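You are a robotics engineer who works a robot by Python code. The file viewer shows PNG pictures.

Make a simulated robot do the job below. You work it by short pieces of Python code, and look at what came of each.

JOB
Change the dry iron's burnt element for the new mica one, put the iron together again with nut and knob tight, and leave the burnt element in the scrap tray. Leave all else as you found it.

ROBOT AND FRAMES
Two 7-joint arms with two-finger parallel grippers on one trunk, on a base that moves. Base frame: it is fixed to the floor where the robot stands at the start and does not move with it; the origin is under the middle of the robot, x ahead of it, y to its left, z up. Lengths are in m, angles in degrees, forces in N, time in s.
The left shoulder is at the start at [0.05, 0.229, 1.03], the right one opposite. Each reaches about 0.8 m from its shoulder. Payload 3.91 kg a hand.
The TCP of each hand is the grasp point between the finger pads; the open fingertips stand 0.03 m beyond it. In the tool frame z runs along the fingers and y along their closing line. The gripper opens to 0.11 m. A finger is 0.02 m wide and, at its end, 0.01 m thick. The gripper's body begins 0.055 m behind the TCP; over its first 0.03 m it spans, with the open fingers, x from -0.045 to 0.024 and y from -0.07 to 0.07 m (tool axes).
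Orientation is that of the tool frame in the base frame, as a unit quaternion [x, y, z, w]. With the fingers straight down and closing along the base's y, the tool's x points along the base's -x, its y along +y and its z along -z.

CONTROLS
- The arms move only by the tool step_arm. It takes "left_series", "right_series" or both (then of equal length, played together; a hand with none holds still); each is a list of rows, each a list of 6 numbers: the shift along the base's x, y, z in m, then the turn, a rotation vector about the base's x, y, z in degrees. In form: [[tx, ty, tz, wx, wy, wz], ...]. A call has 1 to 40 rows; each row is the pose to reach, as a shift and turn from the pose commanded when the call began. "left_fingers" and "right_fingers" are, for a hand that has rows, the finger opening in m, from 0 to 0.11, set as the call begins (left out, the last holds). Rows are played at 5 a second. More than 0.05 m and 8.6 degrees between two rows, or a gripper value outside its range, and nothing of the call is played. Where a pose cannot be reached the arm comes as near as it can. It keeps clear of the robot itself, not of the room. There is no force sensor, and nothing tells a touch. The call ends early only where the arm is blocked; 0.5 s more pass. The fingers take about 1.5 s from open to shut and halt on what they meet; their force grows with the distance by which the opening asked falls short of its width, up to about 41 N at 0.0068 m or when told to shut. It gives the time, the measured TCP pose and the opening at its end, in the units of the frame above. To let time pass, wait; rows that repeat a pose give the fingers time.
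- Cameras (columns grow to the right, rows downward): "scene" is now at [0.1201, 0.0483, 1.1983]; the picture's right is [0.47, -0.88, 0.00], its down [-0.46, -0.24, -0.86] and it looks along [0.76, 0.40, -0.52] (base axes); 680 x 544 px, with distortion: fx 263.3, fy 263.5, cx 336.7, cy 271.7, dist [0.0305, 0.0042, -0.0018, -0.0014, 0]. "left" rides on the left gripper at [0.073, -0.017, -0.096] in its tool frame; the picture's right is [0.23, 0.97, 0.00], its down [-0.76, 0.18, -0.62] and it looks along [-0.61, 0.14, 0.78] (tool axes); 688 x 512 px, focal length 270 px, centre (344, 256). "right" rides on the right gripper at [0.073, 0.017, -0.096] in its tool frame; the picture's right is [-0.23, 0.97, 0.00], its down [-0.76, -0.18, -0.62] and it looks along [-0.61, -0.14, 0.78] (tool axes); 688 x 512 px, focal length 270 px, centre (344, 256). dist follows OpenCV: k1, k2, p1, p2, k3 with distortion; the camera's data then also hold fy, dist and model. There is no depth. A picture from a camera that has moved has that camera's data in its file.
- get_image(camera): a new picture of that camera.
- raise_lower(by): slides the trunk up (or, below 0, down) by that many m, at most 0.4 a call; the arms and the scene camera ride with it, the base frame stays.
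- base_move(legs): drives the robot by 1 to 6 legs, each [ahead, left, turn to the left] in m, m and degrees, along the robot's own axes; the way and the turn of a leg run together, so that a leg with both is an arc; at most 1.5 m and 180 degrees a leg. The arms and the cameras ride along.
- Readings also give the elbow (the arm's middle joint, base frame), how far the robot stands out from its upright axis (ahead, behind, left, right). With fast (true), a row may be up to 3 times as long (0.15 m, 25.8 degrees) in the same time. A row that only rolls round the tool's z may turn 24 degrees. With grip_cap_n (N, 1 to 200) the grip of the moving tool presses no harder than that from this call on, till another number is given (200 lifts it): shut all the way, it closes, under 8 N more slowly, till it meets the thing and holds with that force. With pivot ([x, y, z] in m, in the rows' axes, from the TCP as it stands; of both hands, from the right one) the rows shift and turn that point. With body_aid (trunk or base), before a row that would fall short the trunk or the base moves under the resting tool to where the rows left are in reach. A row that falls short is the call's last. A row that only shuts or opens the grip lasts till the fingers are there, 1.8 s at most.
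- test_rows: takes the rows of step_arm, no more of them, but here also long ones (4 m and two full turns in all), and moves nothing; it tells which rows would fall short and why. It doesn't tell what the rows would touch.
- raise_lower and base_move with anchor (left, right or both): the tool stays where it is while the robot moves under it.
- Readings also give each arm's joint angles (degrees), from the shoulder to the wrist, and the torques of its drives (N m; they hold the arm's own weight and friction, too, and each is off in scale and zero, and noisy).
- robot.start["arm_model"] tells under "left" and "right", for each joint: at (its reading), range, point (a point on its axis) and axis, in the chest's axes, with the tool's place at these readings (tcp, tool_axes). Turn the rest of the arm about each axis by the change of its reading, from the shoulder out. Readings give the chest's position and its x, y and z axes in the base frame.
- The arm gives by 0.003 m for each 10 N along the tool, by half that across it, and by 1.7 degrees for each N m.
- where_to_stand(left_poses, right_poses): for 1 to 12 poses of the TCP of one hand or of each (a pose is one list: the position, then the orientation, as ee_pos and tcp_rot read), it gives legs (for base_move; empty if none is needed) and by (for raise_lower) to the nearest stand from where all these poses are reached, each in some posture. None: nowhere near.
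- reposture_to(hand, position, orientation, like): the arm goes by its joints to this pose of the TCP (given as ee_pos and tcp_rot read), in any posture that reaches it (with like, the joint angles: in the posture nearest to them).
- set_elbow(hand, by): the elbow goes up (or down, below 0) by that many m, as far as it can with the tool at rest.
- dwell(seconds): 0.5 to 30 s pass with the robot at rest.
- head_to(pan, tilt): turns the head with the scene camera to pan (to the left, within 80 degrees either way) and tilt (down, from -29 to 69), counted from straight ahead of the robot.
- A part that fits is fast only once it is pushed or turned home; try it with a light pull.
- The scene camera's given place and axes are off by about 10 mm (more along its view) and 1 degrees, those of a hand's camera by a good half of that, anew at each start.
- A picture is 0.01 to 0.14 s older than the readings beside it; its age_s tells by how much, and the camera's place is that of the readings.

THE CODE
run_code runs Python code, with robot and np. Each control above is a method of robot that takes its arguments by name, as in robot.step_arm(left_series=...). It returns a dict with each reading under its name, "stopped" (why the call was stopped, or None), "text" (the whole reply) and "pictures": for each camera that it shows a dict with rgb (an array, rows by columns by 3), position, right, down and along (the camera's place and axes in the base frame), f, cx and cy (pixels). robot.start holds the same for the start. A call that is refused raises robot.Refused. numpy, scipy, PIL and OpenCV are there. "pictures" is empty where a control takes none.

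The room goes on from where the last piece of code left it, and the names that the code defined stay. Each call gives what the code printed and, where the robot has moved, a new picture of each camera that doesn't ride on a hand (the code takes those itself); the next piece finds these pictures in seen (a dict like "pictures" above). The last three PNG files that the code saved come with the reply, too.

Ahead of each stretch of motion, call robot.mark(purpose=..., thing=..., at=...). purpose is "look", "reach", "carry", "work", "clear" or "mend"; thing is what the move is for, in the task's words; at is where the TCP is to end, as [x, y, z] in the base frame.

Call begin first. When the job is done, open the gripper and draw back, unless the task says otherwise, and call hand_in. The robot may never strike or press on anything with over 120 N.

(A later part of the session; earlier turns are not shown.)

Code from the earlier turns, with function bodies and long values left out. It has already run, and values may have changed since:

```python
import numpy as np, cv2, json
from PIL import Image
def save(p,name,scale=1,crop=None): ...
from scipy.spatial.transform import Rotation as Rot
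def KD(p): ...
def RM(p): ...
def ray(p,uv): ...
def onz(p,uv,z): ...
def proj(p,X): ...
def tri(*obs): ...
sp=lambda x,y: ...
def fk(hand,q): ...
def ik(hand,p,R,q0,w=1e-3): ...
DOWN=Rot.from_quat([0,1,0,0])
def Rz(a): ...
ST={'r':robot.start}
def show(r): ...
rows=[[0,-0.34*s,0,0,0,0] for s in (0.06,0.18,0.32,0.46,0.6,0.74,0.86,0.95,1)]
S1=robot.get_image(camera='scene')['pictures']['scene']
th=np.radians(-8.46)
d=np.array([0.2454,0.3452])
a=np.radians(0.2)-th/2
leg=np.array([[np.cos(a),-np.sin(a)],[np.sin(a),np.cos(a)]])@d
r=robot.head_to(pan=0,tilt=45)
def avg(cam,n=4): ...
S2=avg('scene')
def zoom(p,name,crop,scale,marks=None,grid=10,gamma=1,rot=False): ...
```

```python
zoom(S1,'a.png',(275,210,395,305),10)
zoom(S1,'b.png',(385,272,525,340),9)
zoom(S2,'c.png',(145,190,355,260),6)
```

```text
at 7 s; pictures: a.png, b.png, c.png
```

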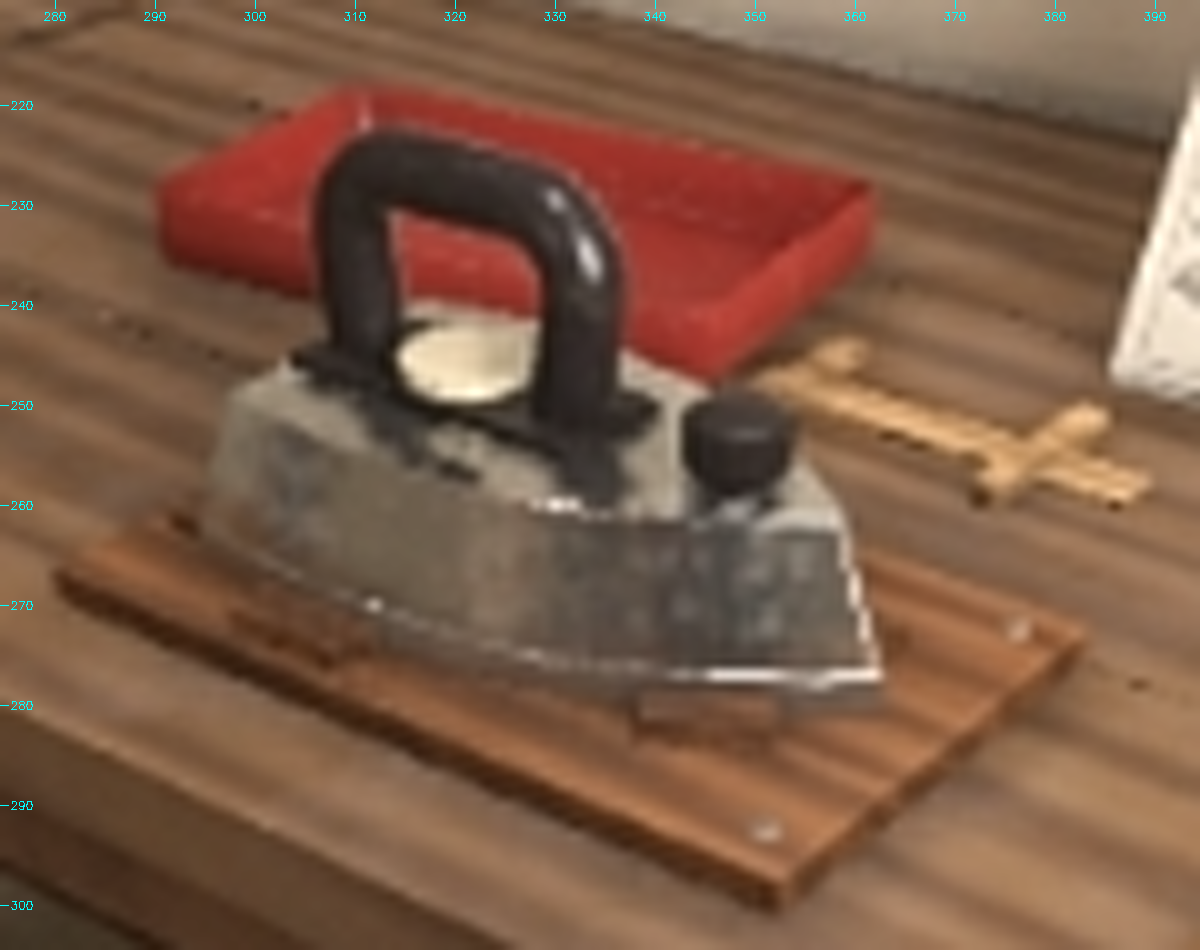

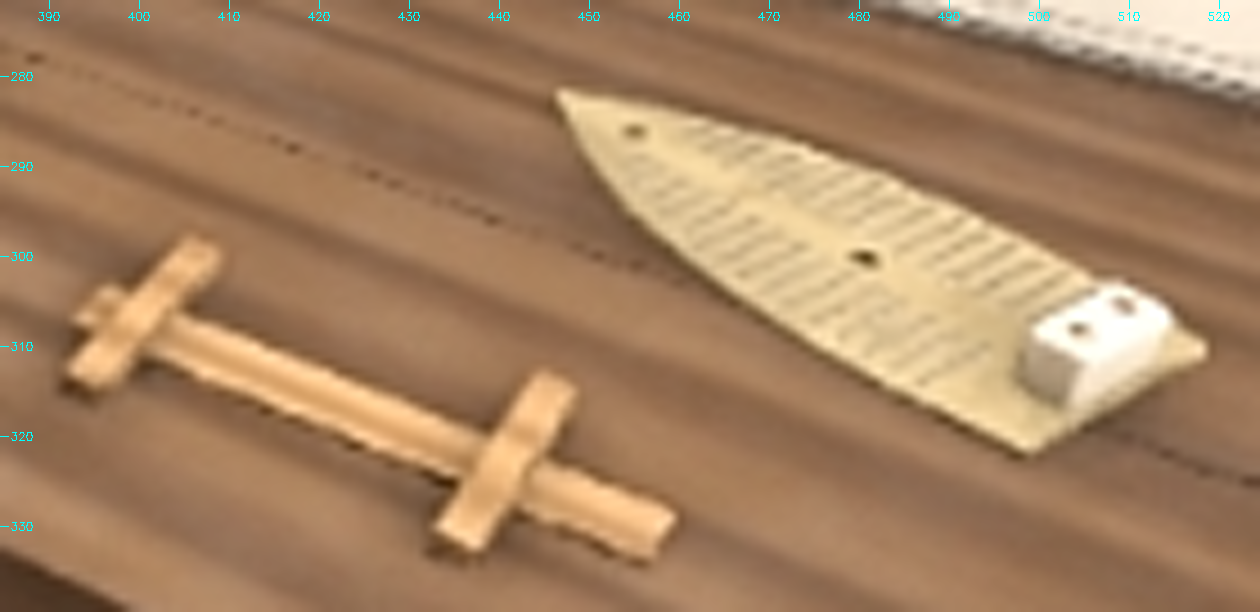

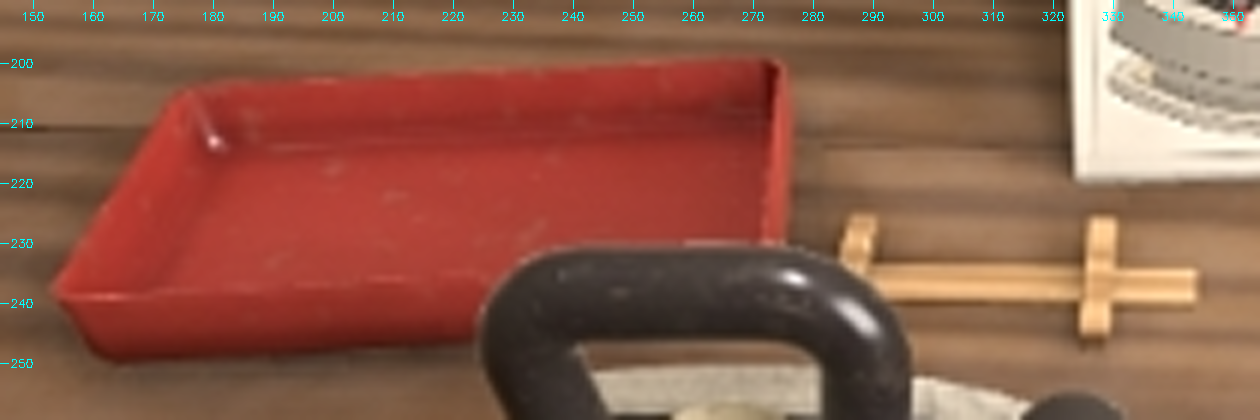

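```python
def Z(x0,y0,s): return lambda X,Y:(x0+(X+.5)/s-.5,y0+(Y+.5)/s-.5)
a1=Z(275,210,10); b1=Z(385,272,9); a2=Z(195,215,7); b2=Z(405,230,8); c2=Z(145,190,6)
HEAD=-8.3; ORG=np.array([0.245,0.3465,0]); RW=Rz(HEAD)
toW=lambda X:RW.inv().apply(np.array(X)-ORG)
toB=lambda X:RW.apply(np.array(X,float))+ORG
PT=dict(
 scr_f=(a1(766,829),a2(1137,761)), scr_b=(a1(1018,629),a2(1120,381)),
 brd_fr=(a1(779,884),a2(1209,818)), brd_br=(a1(1088,634),a2(1176,348)), brd_fl=(a1(54,570),a2(40,806)),
 nose_lo=(a1(882,676),a2(1104,522)), nose_hi=(a1(843,534),a2(1052,390)),
 knob_top=(a1(738,418),a2(904,326)), dial=(a1(466,362),a2(491,357)), heel_hi=(a1(228,402),a2(205,517)),
 hmid=(a1(470,180),a2(450,167)),
 e_tip=(b1(556,89),b2(209,131)), e_h1=(b1(634,132),b2(313,151)), e_h2=(b1(864,258),b2(608,217)), e_c1=(b1(1031,455),b2(920,391)),
 e_t1=(b1(1078,329),b2(896,243)), e_t2=(b1(1124,305),b2(890,195)),
 r1_a=(b1(449,538),b2(715,806)), r1_b=(b1(558,378),b2(577,521)), r1_c=(b1(88,380),b2(226,792)), r1_d=(b1(207,243),b2(149,515)),
 r2_a=(a1(1134,488),a2(1046,157)), r2_b=(a1(1092,408),a2(935,80)), r2_c=(a1(990,482),a2(927,212)),
 tray_fl=(a1(158,192),c2(50,292)), tray_br=(a1(874,182),c2(782,60)), tray_bl=(a1(352,84),c2(187,90)))
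for k,(u,v) in PT.items():
    X,er=tri((S1,u),(S2,v)); print(k,toW(X),er)
```

```text
scr_f [ 0.358  -0.0327  0.823 ] [array([-0.5,  0.4]), array([ 0.4, -0.9])]
scr_b [ 0.4821 -0.0345  0.82  ] [array([-0.2,  0.2]), array([ 0.1, -0.3])]
brd_fr [ 0.3426 -0.0474  0.8228] [array([-0.3,  0.2]), array([ 0.2, -0.5])]
brd_br [ 0.4947 -0.0503  0.819 ] [array([ 0.1, -0.2]), array([-0.1,  0.3])]
brd_fl [0.3539 0.2131 0.8131] [array([-0.8,  0.3]), array([ 1.2, -1.3])]
nose_lo [ 0.4202 -0.0273  0.8331] [array([-0.4,  0.4]), array([ 0.3, -0.7])]
nose_hi [ 0.425  -0.0128  0.8703] [array([ 0.4, -0.4]), array([-0.3,  0.8])]
knob_top [0.4243 0.0205 0.8927] [array([ 0.1, -0.1]), array([-0.1,  0.2])]
dial [0.4299 0.1162 0.8785] [array([-0.1,  0.1]), array([ 0.1, -0.3])]
heel_hi [0.3951 0.1757 0.8625] [array([-0.2,  0.1]), array([ 0.3, -0.4])]
hmid [0.4329 0.1151 0.9314] [array([-0.1,  0.2]), array([ 0.1, -0.4])]
e_tip [ 0.5588 -0.2009  0.8141] [array([-0.2,  0.3]), array([ 0.2, -0.4])]
e_h1 [ 0.5495 -0.2255  0.8144] [array([-0.1,  0.2]), array([ 0.1, -0.3])]
e_h2 [ 0.5207 -0.2903  0.8167] [array([-0.2,  0.2]), array([ 0.1, -0.3])]
e_c1 [ 0.4596 -0.3371  0.8179] [array([-0.3,  0.4]), array([ 0.2, -0.5])]
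e_t1 [ 0.49   -0.3375  0.8358] [array([-0.2,  0.3]), array([ 0.2, -0.4])]
e_t2 [ 0.5078 -0.3448  0.8351] [array([-0.2,  0.3]), array([ 0.2, -0.4])]
r1_a [ 0.3445 -0.2398  0.8248] [array([-0.4,  0.4]), array([ 0.3, -0.7])]
r1_b [ 0.417  -0.2422  0.8221] [array([-0.3,  0.4]), array([ 0.2, -0.6])]
r1_c [ 0.3506 -0.1507  0.8202] [array([-0.6,  0.5]), array([ 0.4, -1. ])]
r1_d [ 0.4203 -0.1517  0.8201] [array([-0.3,  0.3]), array([ 0.2, -0.6])]
r2_a [ 0.5913 -0.0161  0.8116] [array([ 0.1, -0.1]), array([-0.1,  0.2])]
r2_b [0.6332 0.0203 0.8115] [array([ 0.1, -0.1]), array([-0.1,  0.2])]
r2_c [0.565  0.0207 0.8123] [array([-0.2,  0.2]), array([ 0.2, -0.4])]
tray_fl [0.5905 0.4044 0.8076] [array([-0.2,  0.1]), array([ 0.2, -0.3])]
tray_br [0.7142 0.1545 0.8325] [array([ 0.1, -0.2]), array([-0.1,  0.4])]
tray_bl [0.6966 0.3936 0.8253] [array([ 0.3, -0.4]), array([-0.3,  0.8])]
at 7 s; pictures: none, as the robot has not moved
```

```python
from scipy.spatial.transform import Slerp
r=ST['r']
# commanded poses, kept in the stand frame W: position, yaw, tilt (about the closing axis)
def ori(yaw,tilt=0): return RW*Rz(yaw)*Rot.from_euler('y',-tilt,degrees=True)*DOWN
C={'left':np.r_[toW((np.array([0.6111,0.7506,1.0246])+[0.6108,0.7497,1.0249])/2),0,0],'right':np.r_[toW((np.array([0.5471,-0.0221,1.0711])+[0.5459,-0.023,1.0705])/2),0,0]}
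print(C)
def path(h,wps,v=0.035,w=8.0,ease=True,smooth=0):
    P=[C[h]]+[np.r_[p,np.zeros(5-len(p))] for p in wps]; P=np.array(P,float)
    vs=np.broadcast_to(v,(len(wps),))
    d=np.diff(P,axis=0); L=np.array([max(np.linalg.norm(x[:3])/vv,np.hypot(x[3],x[4])/w,1e-6) for x,vv in zip(d,vs)])
    s=np.r_[0,np.cumsum(L)]; T=s[-1]
    if ease and T>2:
        n=int(np.ceil(T+1)); sp_=np.ones(n); sp_[0]=sp_[-1]=0.5; u=np.cumsum(sp_)/sp_.sum()*T
    else:
        n=max(1,int(np.ceil(T-1e-9))); u=np.arange(1,n+1)/n*T
    Q=np.array([np.interp(u,s,P[:,k]) for k in range(5)]).T
    for _ in range(smooth):
        Q2=np.vstack([P[0],Q]); Q[:-1]=(Q2[:-2]+2*Q2[1:-1]+Q2[2:])/4
    return Q
def torows(h,Q):
    c=C[h];R0=ori(c[3],c[4])
    return [[float(x) for x in np.r_[RW.apply(q[:3]-c[:3]),(ori(q[3],q[4])*R0.inv()).as_rotvec(degrees=True)]] for q in Q]
LOG=[]
def meas(h,r=None):
    r=r or ST['r']; R=Rot.from_quat(r[h+'_tcp_rot']); return toW(r[h+'_ee_pos']),(RW.inv()*R*ori(C[h][3],C[h][4]).inv()*RW).as_rotvec(degrees=True)
def rep(r,hs=('left','right')):
    ST['r']=r
    for h in hs:
        p,e=meas(h,r); LOG.append((r['t'],h,C[h].copy(),p,e,r[h+'_finger_gap'],r[h+'_joint angles'],r[h+'_joint torques']))
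        print(f"t{r['t']} {h} cmd",C[h].round(4),'dp mm',((p-C[h][:3])*1000).round(1),'drot',e.round(1),'gap',r[h+'_finger_gap'],'\n    q',r[h+'_joint angles'],'tq',r[h+'_joint torques'],'' if not r['stopped'] else 'STOPPED '+str(r['stopped']))
def play(left=None,right=None,lf=None,rf=None,**kw):
    Qs={h:np.array(Q) for h,Q in(('left',left),('right',right)) if Q is not None}
    n=max(len(Q) for Q in Qs.values()); a={}
    for h,Q in Qs.items():
        Q=np.vstack([Q]+[Q[-1:]]*(n-len(Q))); a[h+'_series']=torows(h,Q)
    if lf is not None:a['left_fingers']=lf
    if rf is not None:a['right_fingers']=rf
    r=robot.step_arm(**a,**kw)
    for h,Q in Qs.items(): C[h]=Q[-1].copy()
    rep(r,Qs.keys())
    if r['stopped']: print(r['text']); raise RuntimeError('stopped')
    return r
def test(h,wps): 
    Q=path(h,wps,v=0.1,w=25,ease=False); print(robot.test_rows(**{h+'_series':torows(h,Q)})['text'])
def mark(p,thing,at): robot.mark(purpose=p,thing=thing,at=[float(x) for x in toB(at[:3])])
test('right',[(0.424,0.02,0.99,-255),(0.424,0.02,0.904,-255),(0.424,0.02,0.904,70)])
test('left',[(0.43,0.115,1.02,90),(0.43,0.115,0.935,90),(0.43,0.115,1.01,90),(0.43,0.38,1.01,90),(0.43,0.38,0.91,90)])
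test('left',[(0.43,0.115,1.02,-90),(0.43,0.115,0.935,-90),(0.43,0.115,1.01,-90),(0.43,0.38,1.01,-90),(0.43,0.38,0.91,-90)])
test('left',[(0.425,0.15,0.93,0),(0.425,0.15,0.85,0),(0.425,0.15,0.93,0),(0.64,0.33,0.9,0),(0.64,0.33,0.85,0)])
```

```text
{'left': array([0.3038, 0.4522, 1.0248, 0.    , 0.    ]), 'right': array([ 0.3516, -0.3217,  1.0708,  0.    ,  0.    ])}
right hand would fall short: row 8, 9, 10, 11, 12, 13, 14, 15 (row 8: joint 6, 7 at its end (1 is at the shoulder); short by 0.009 m and 94.0 degrees; another posture of the arm reaches the last pose; with body_aid the robot looks for a place from which the rows are in reach)
every row is in reach
every row is in reach
left hand would fall short: row 8, 9 (row 8: joint 1, 2 at its end (1 is at the shoulder); short by 0.036 m and 0.0 degrees; another posture of the arm reaches the last pose; with body_aid the robot looks for a place from which the rows are in reach)
at 7 s; pictures: scene
```

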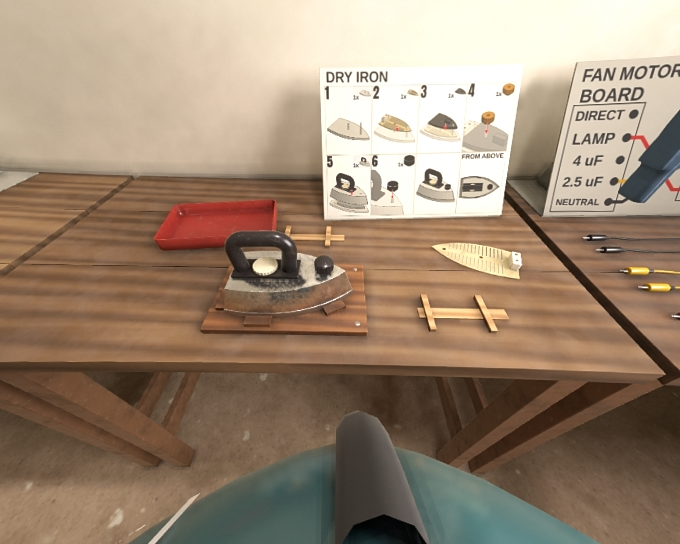

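```python
def torows(h,Q):
    c=C[h];R0=ori(c[3],c[4]);out=[];prev=np.zeros(3)
    for q in Q:
        rv=(ori(q[3],q[4])*R0.inv()).as_rotvec(degrees=True); a=np.linalg.norm(rv)
        if a>1e-6:
            rv=min([rv+k*360*rv/a for k in(-1,0,1)],key=lambda x:np.linalg.norm(x-prev))
        prev=rv; out.append([float(x) for x in np.r_[RW.apply(q[:3]-c[:3]),rv]])
    return out
test('right',[(0.424,0.02,0.99,-250),(0.424,0.02,0.904,-250),(0.424,0.02,0.904,70)])
test('right',[(0.424,0.02,0.99,-90),(0.424,0.02,0.904,-90),(0.425,0.15,0.95,0),(0.425,0.15,0.85,0),(0.425,0.15,0.95,0),(0.425,0.15,0.95,-180),(0.425,0.15,0.85,-180)])
```

```text
every row is in reach
every row is in reach
at 7 s; pictures: scene
```

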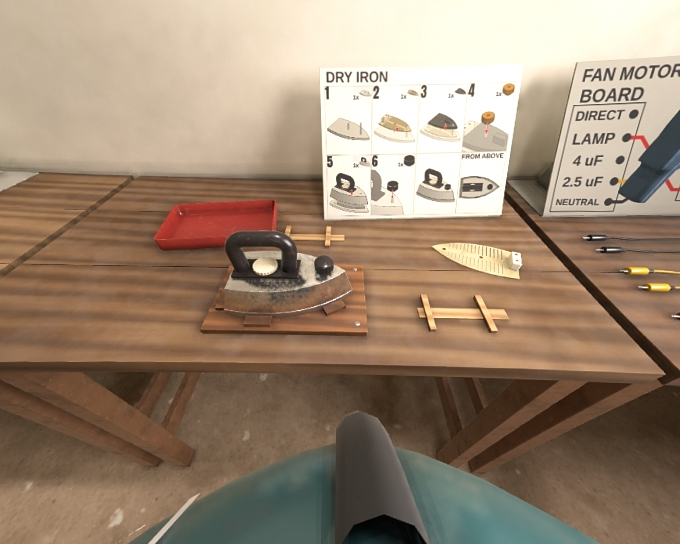

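```python
V={}
def snap(name,cam,n=3):
    p=avg(cam,n); p['cam']=cam; p['C']={h:C[h].copy() for h in C}; p['r']={k:v for k,v in ST['r'].items() if k!='pictures'}; V[name]=p; return p
mark('reach','knob',(0.424,0.02,0.904))
snap('r0','right')
play(right=path('right',[(0.39,-0.15,1.01,-85)]),rf=0.044); snap('r1','right'); snap('s_r1','scene')
play(right=path('right',[(0.418,-0.02,0.985,-175)])); snap('r2','right'); snap('s_r2','scene')
play(right=path('right',[(0.424,0.02,0.975,-250)])); snap('r3','right'); snap('s_r3','scene')
for k in('r1','r2','r3'): save(V[k],k+'.png',1.6)
```

```text
t10.1 right cmd [  0.39  -0.15   1.01 -85.     0.  ] dp mm [-0.3  0.6 -1.2] drot [-0.2 -0.  -0.1] gap 0.0436 
    q [130.3, 39.6, -106.9, 108.8, -58.2, 90.2, -30.3] tq [9.88, -2.1, 5.83, -3.12, 0.0, 0.1, -0.09] 
t13.1 right cmd [   0.418   -0.02     0.985 -175.       0.   ] dp mm [-0.6  0.   0.3] drot [-0.1  0.2 -0. ] gap 0.0436 
    q [135.2, 11.6, -119.6, 93.2, -45.1, 75.1, 58.2] tq [11.55, 1.81, 5.22, -3.78, -0.1, -0.02, -0.1] 
t15.7 right cmd [   0.424    0.02     0.975 -250.       0.   ] dp mm [-0.1  0.8  0.7] drot [-0.1  0.1 -0.3] gap 0.0436 
    q [141.6, -1.6, -130.8, 86.6, -29.5, 68.2, 125.1] tq [11.44, 3.16, 3.52, -4.38, -0.08, -0.02, -0.02]
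at 16 s; pictures: scene, r1.png, r2.png, r3.png
```

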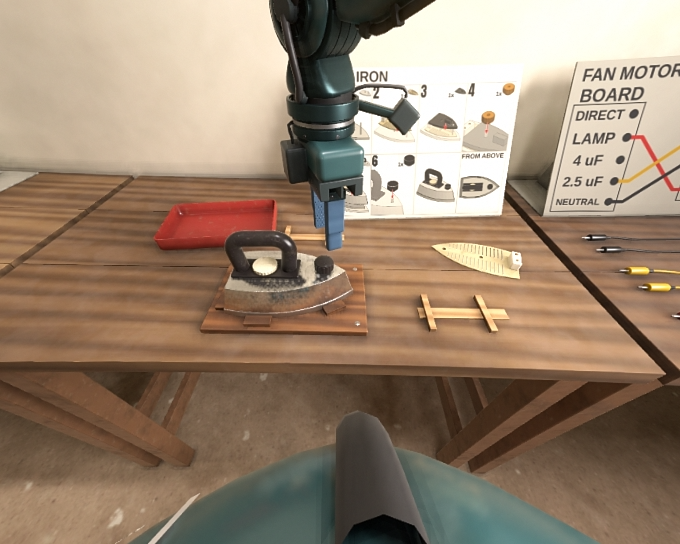

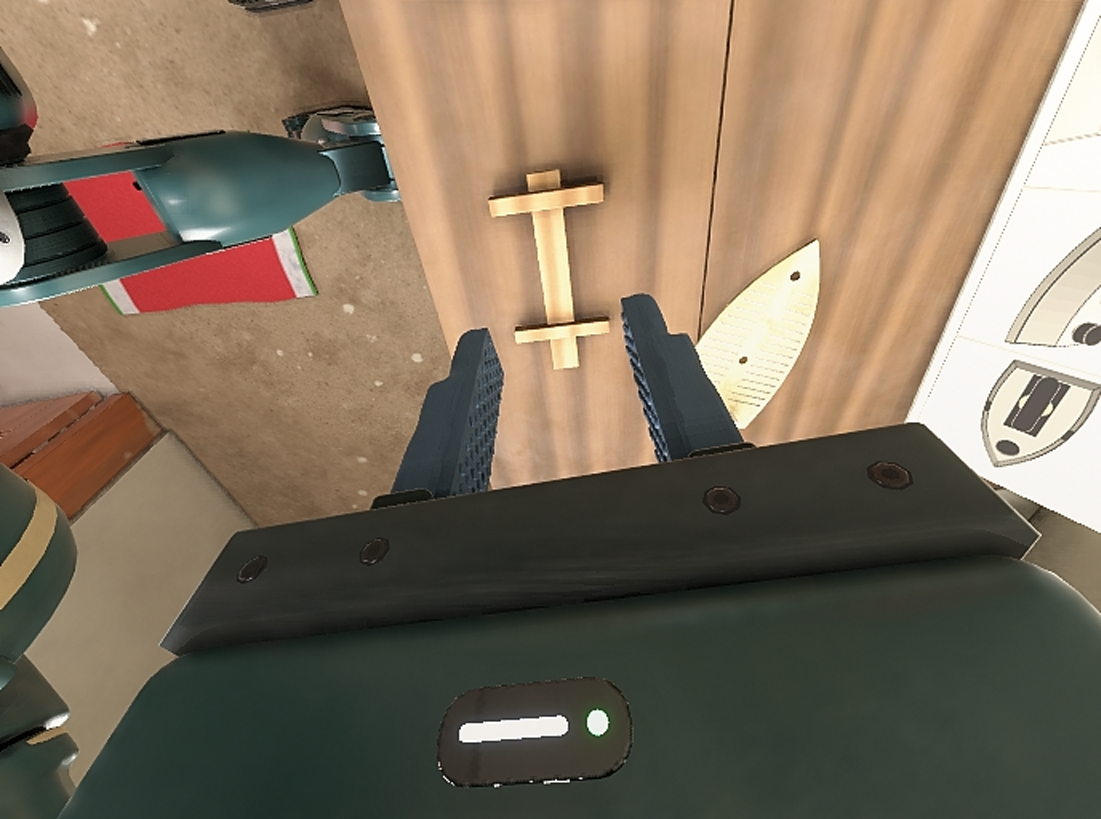

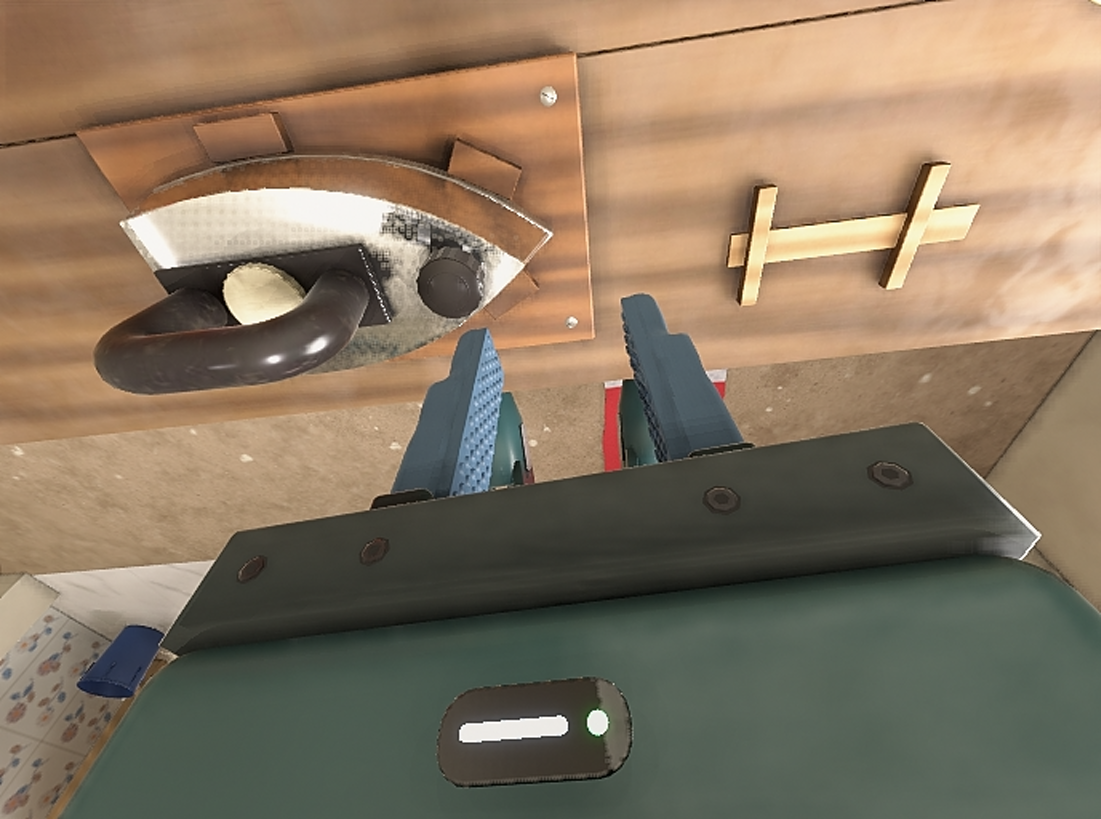

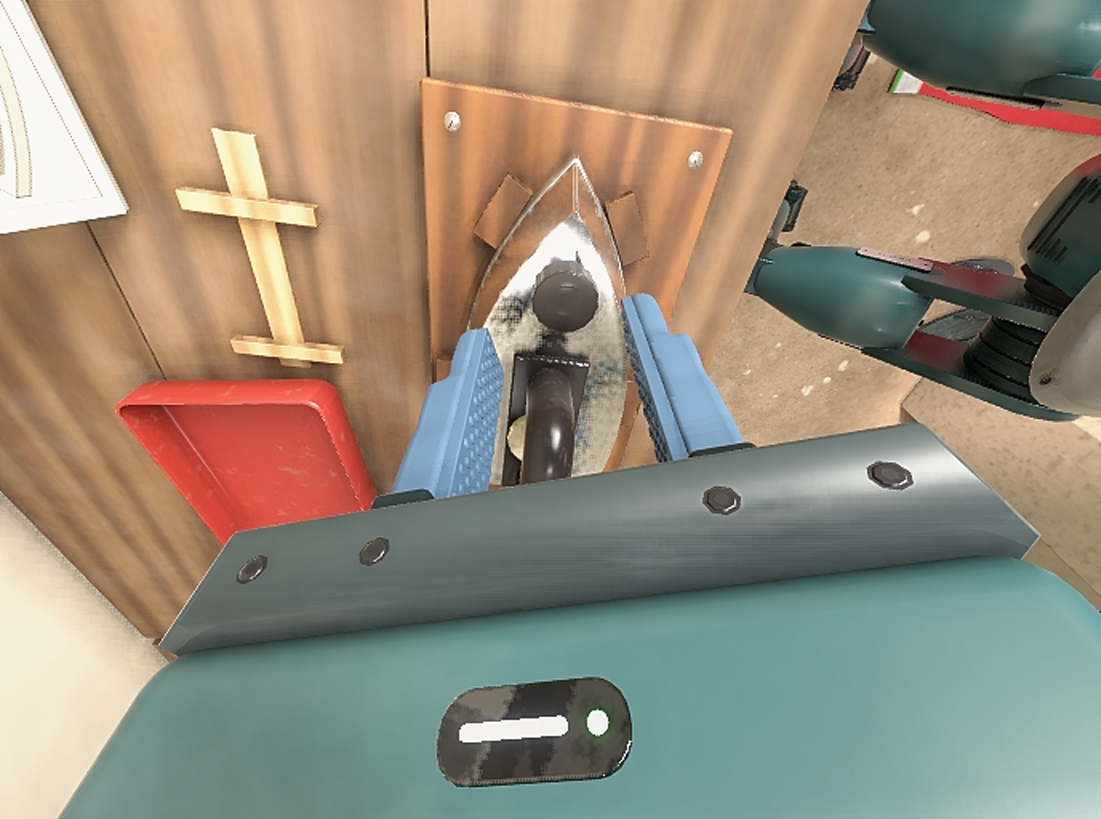

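```python
zoom(V['r2'],'a.png',(240,20,390,225),6)
zoom(V['r2'],'b.png',(440,90,625,200),7)
zoom(V['r2'],'c.png',(35,55,255,255),5)
```

```text
at 16 s; pictures: a.png, b.png, c.png
```

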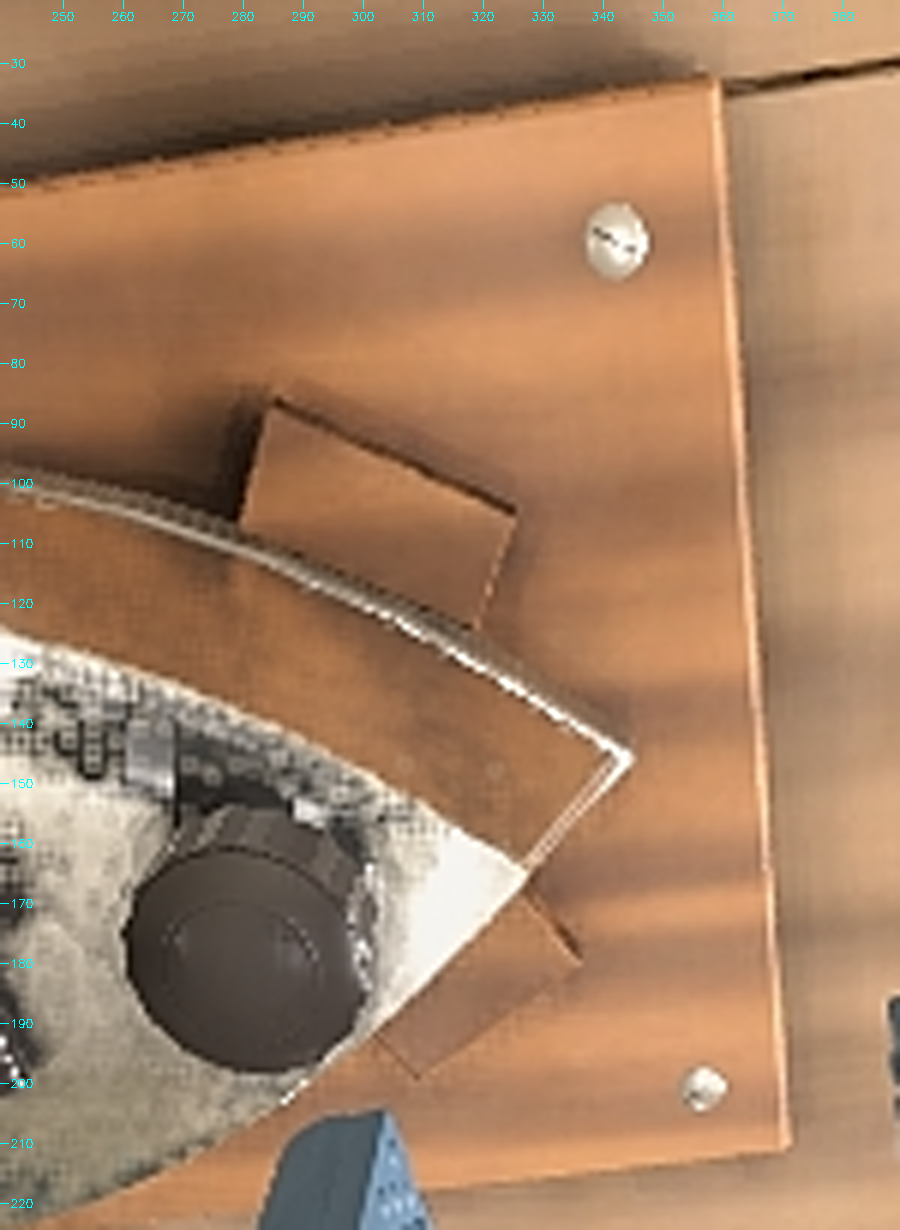

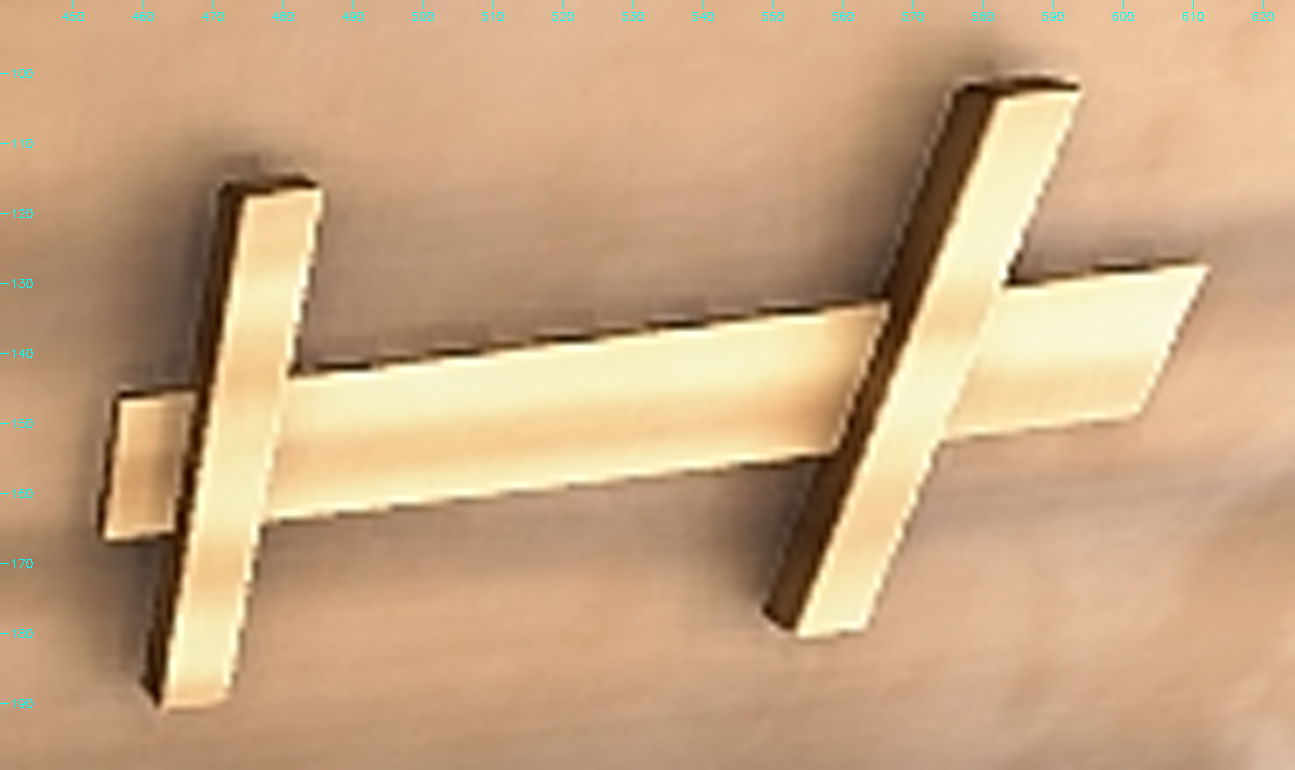

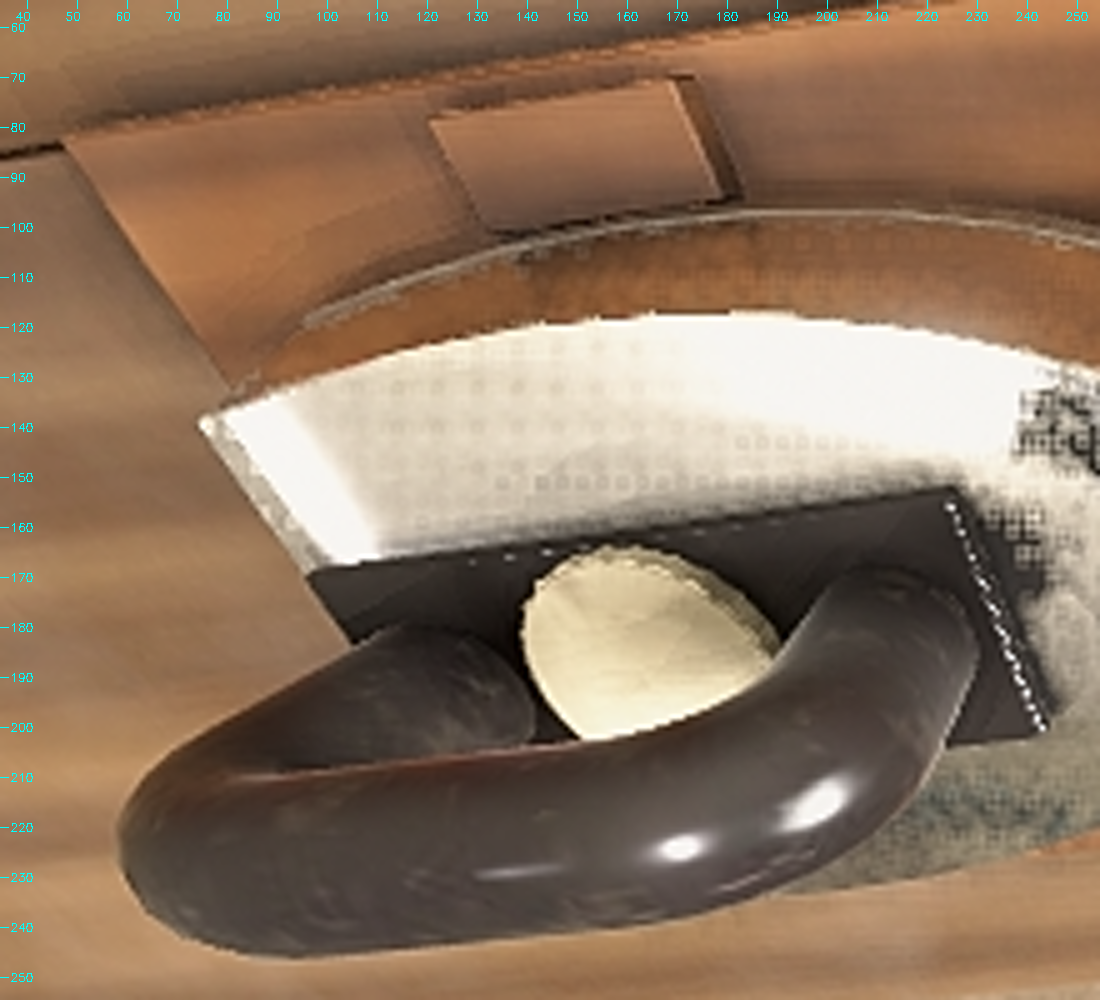

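```python
zoom(V['r3'],'a.png',(255,40,465,240),5)
zoom(V['r3'],'b.png',(60,70,230,270),5)
zoom(V['r1'],'c.png',(295,95,525,275),6)
```

```text
at 16 s; pictures: a.png, b.png, c.png
```

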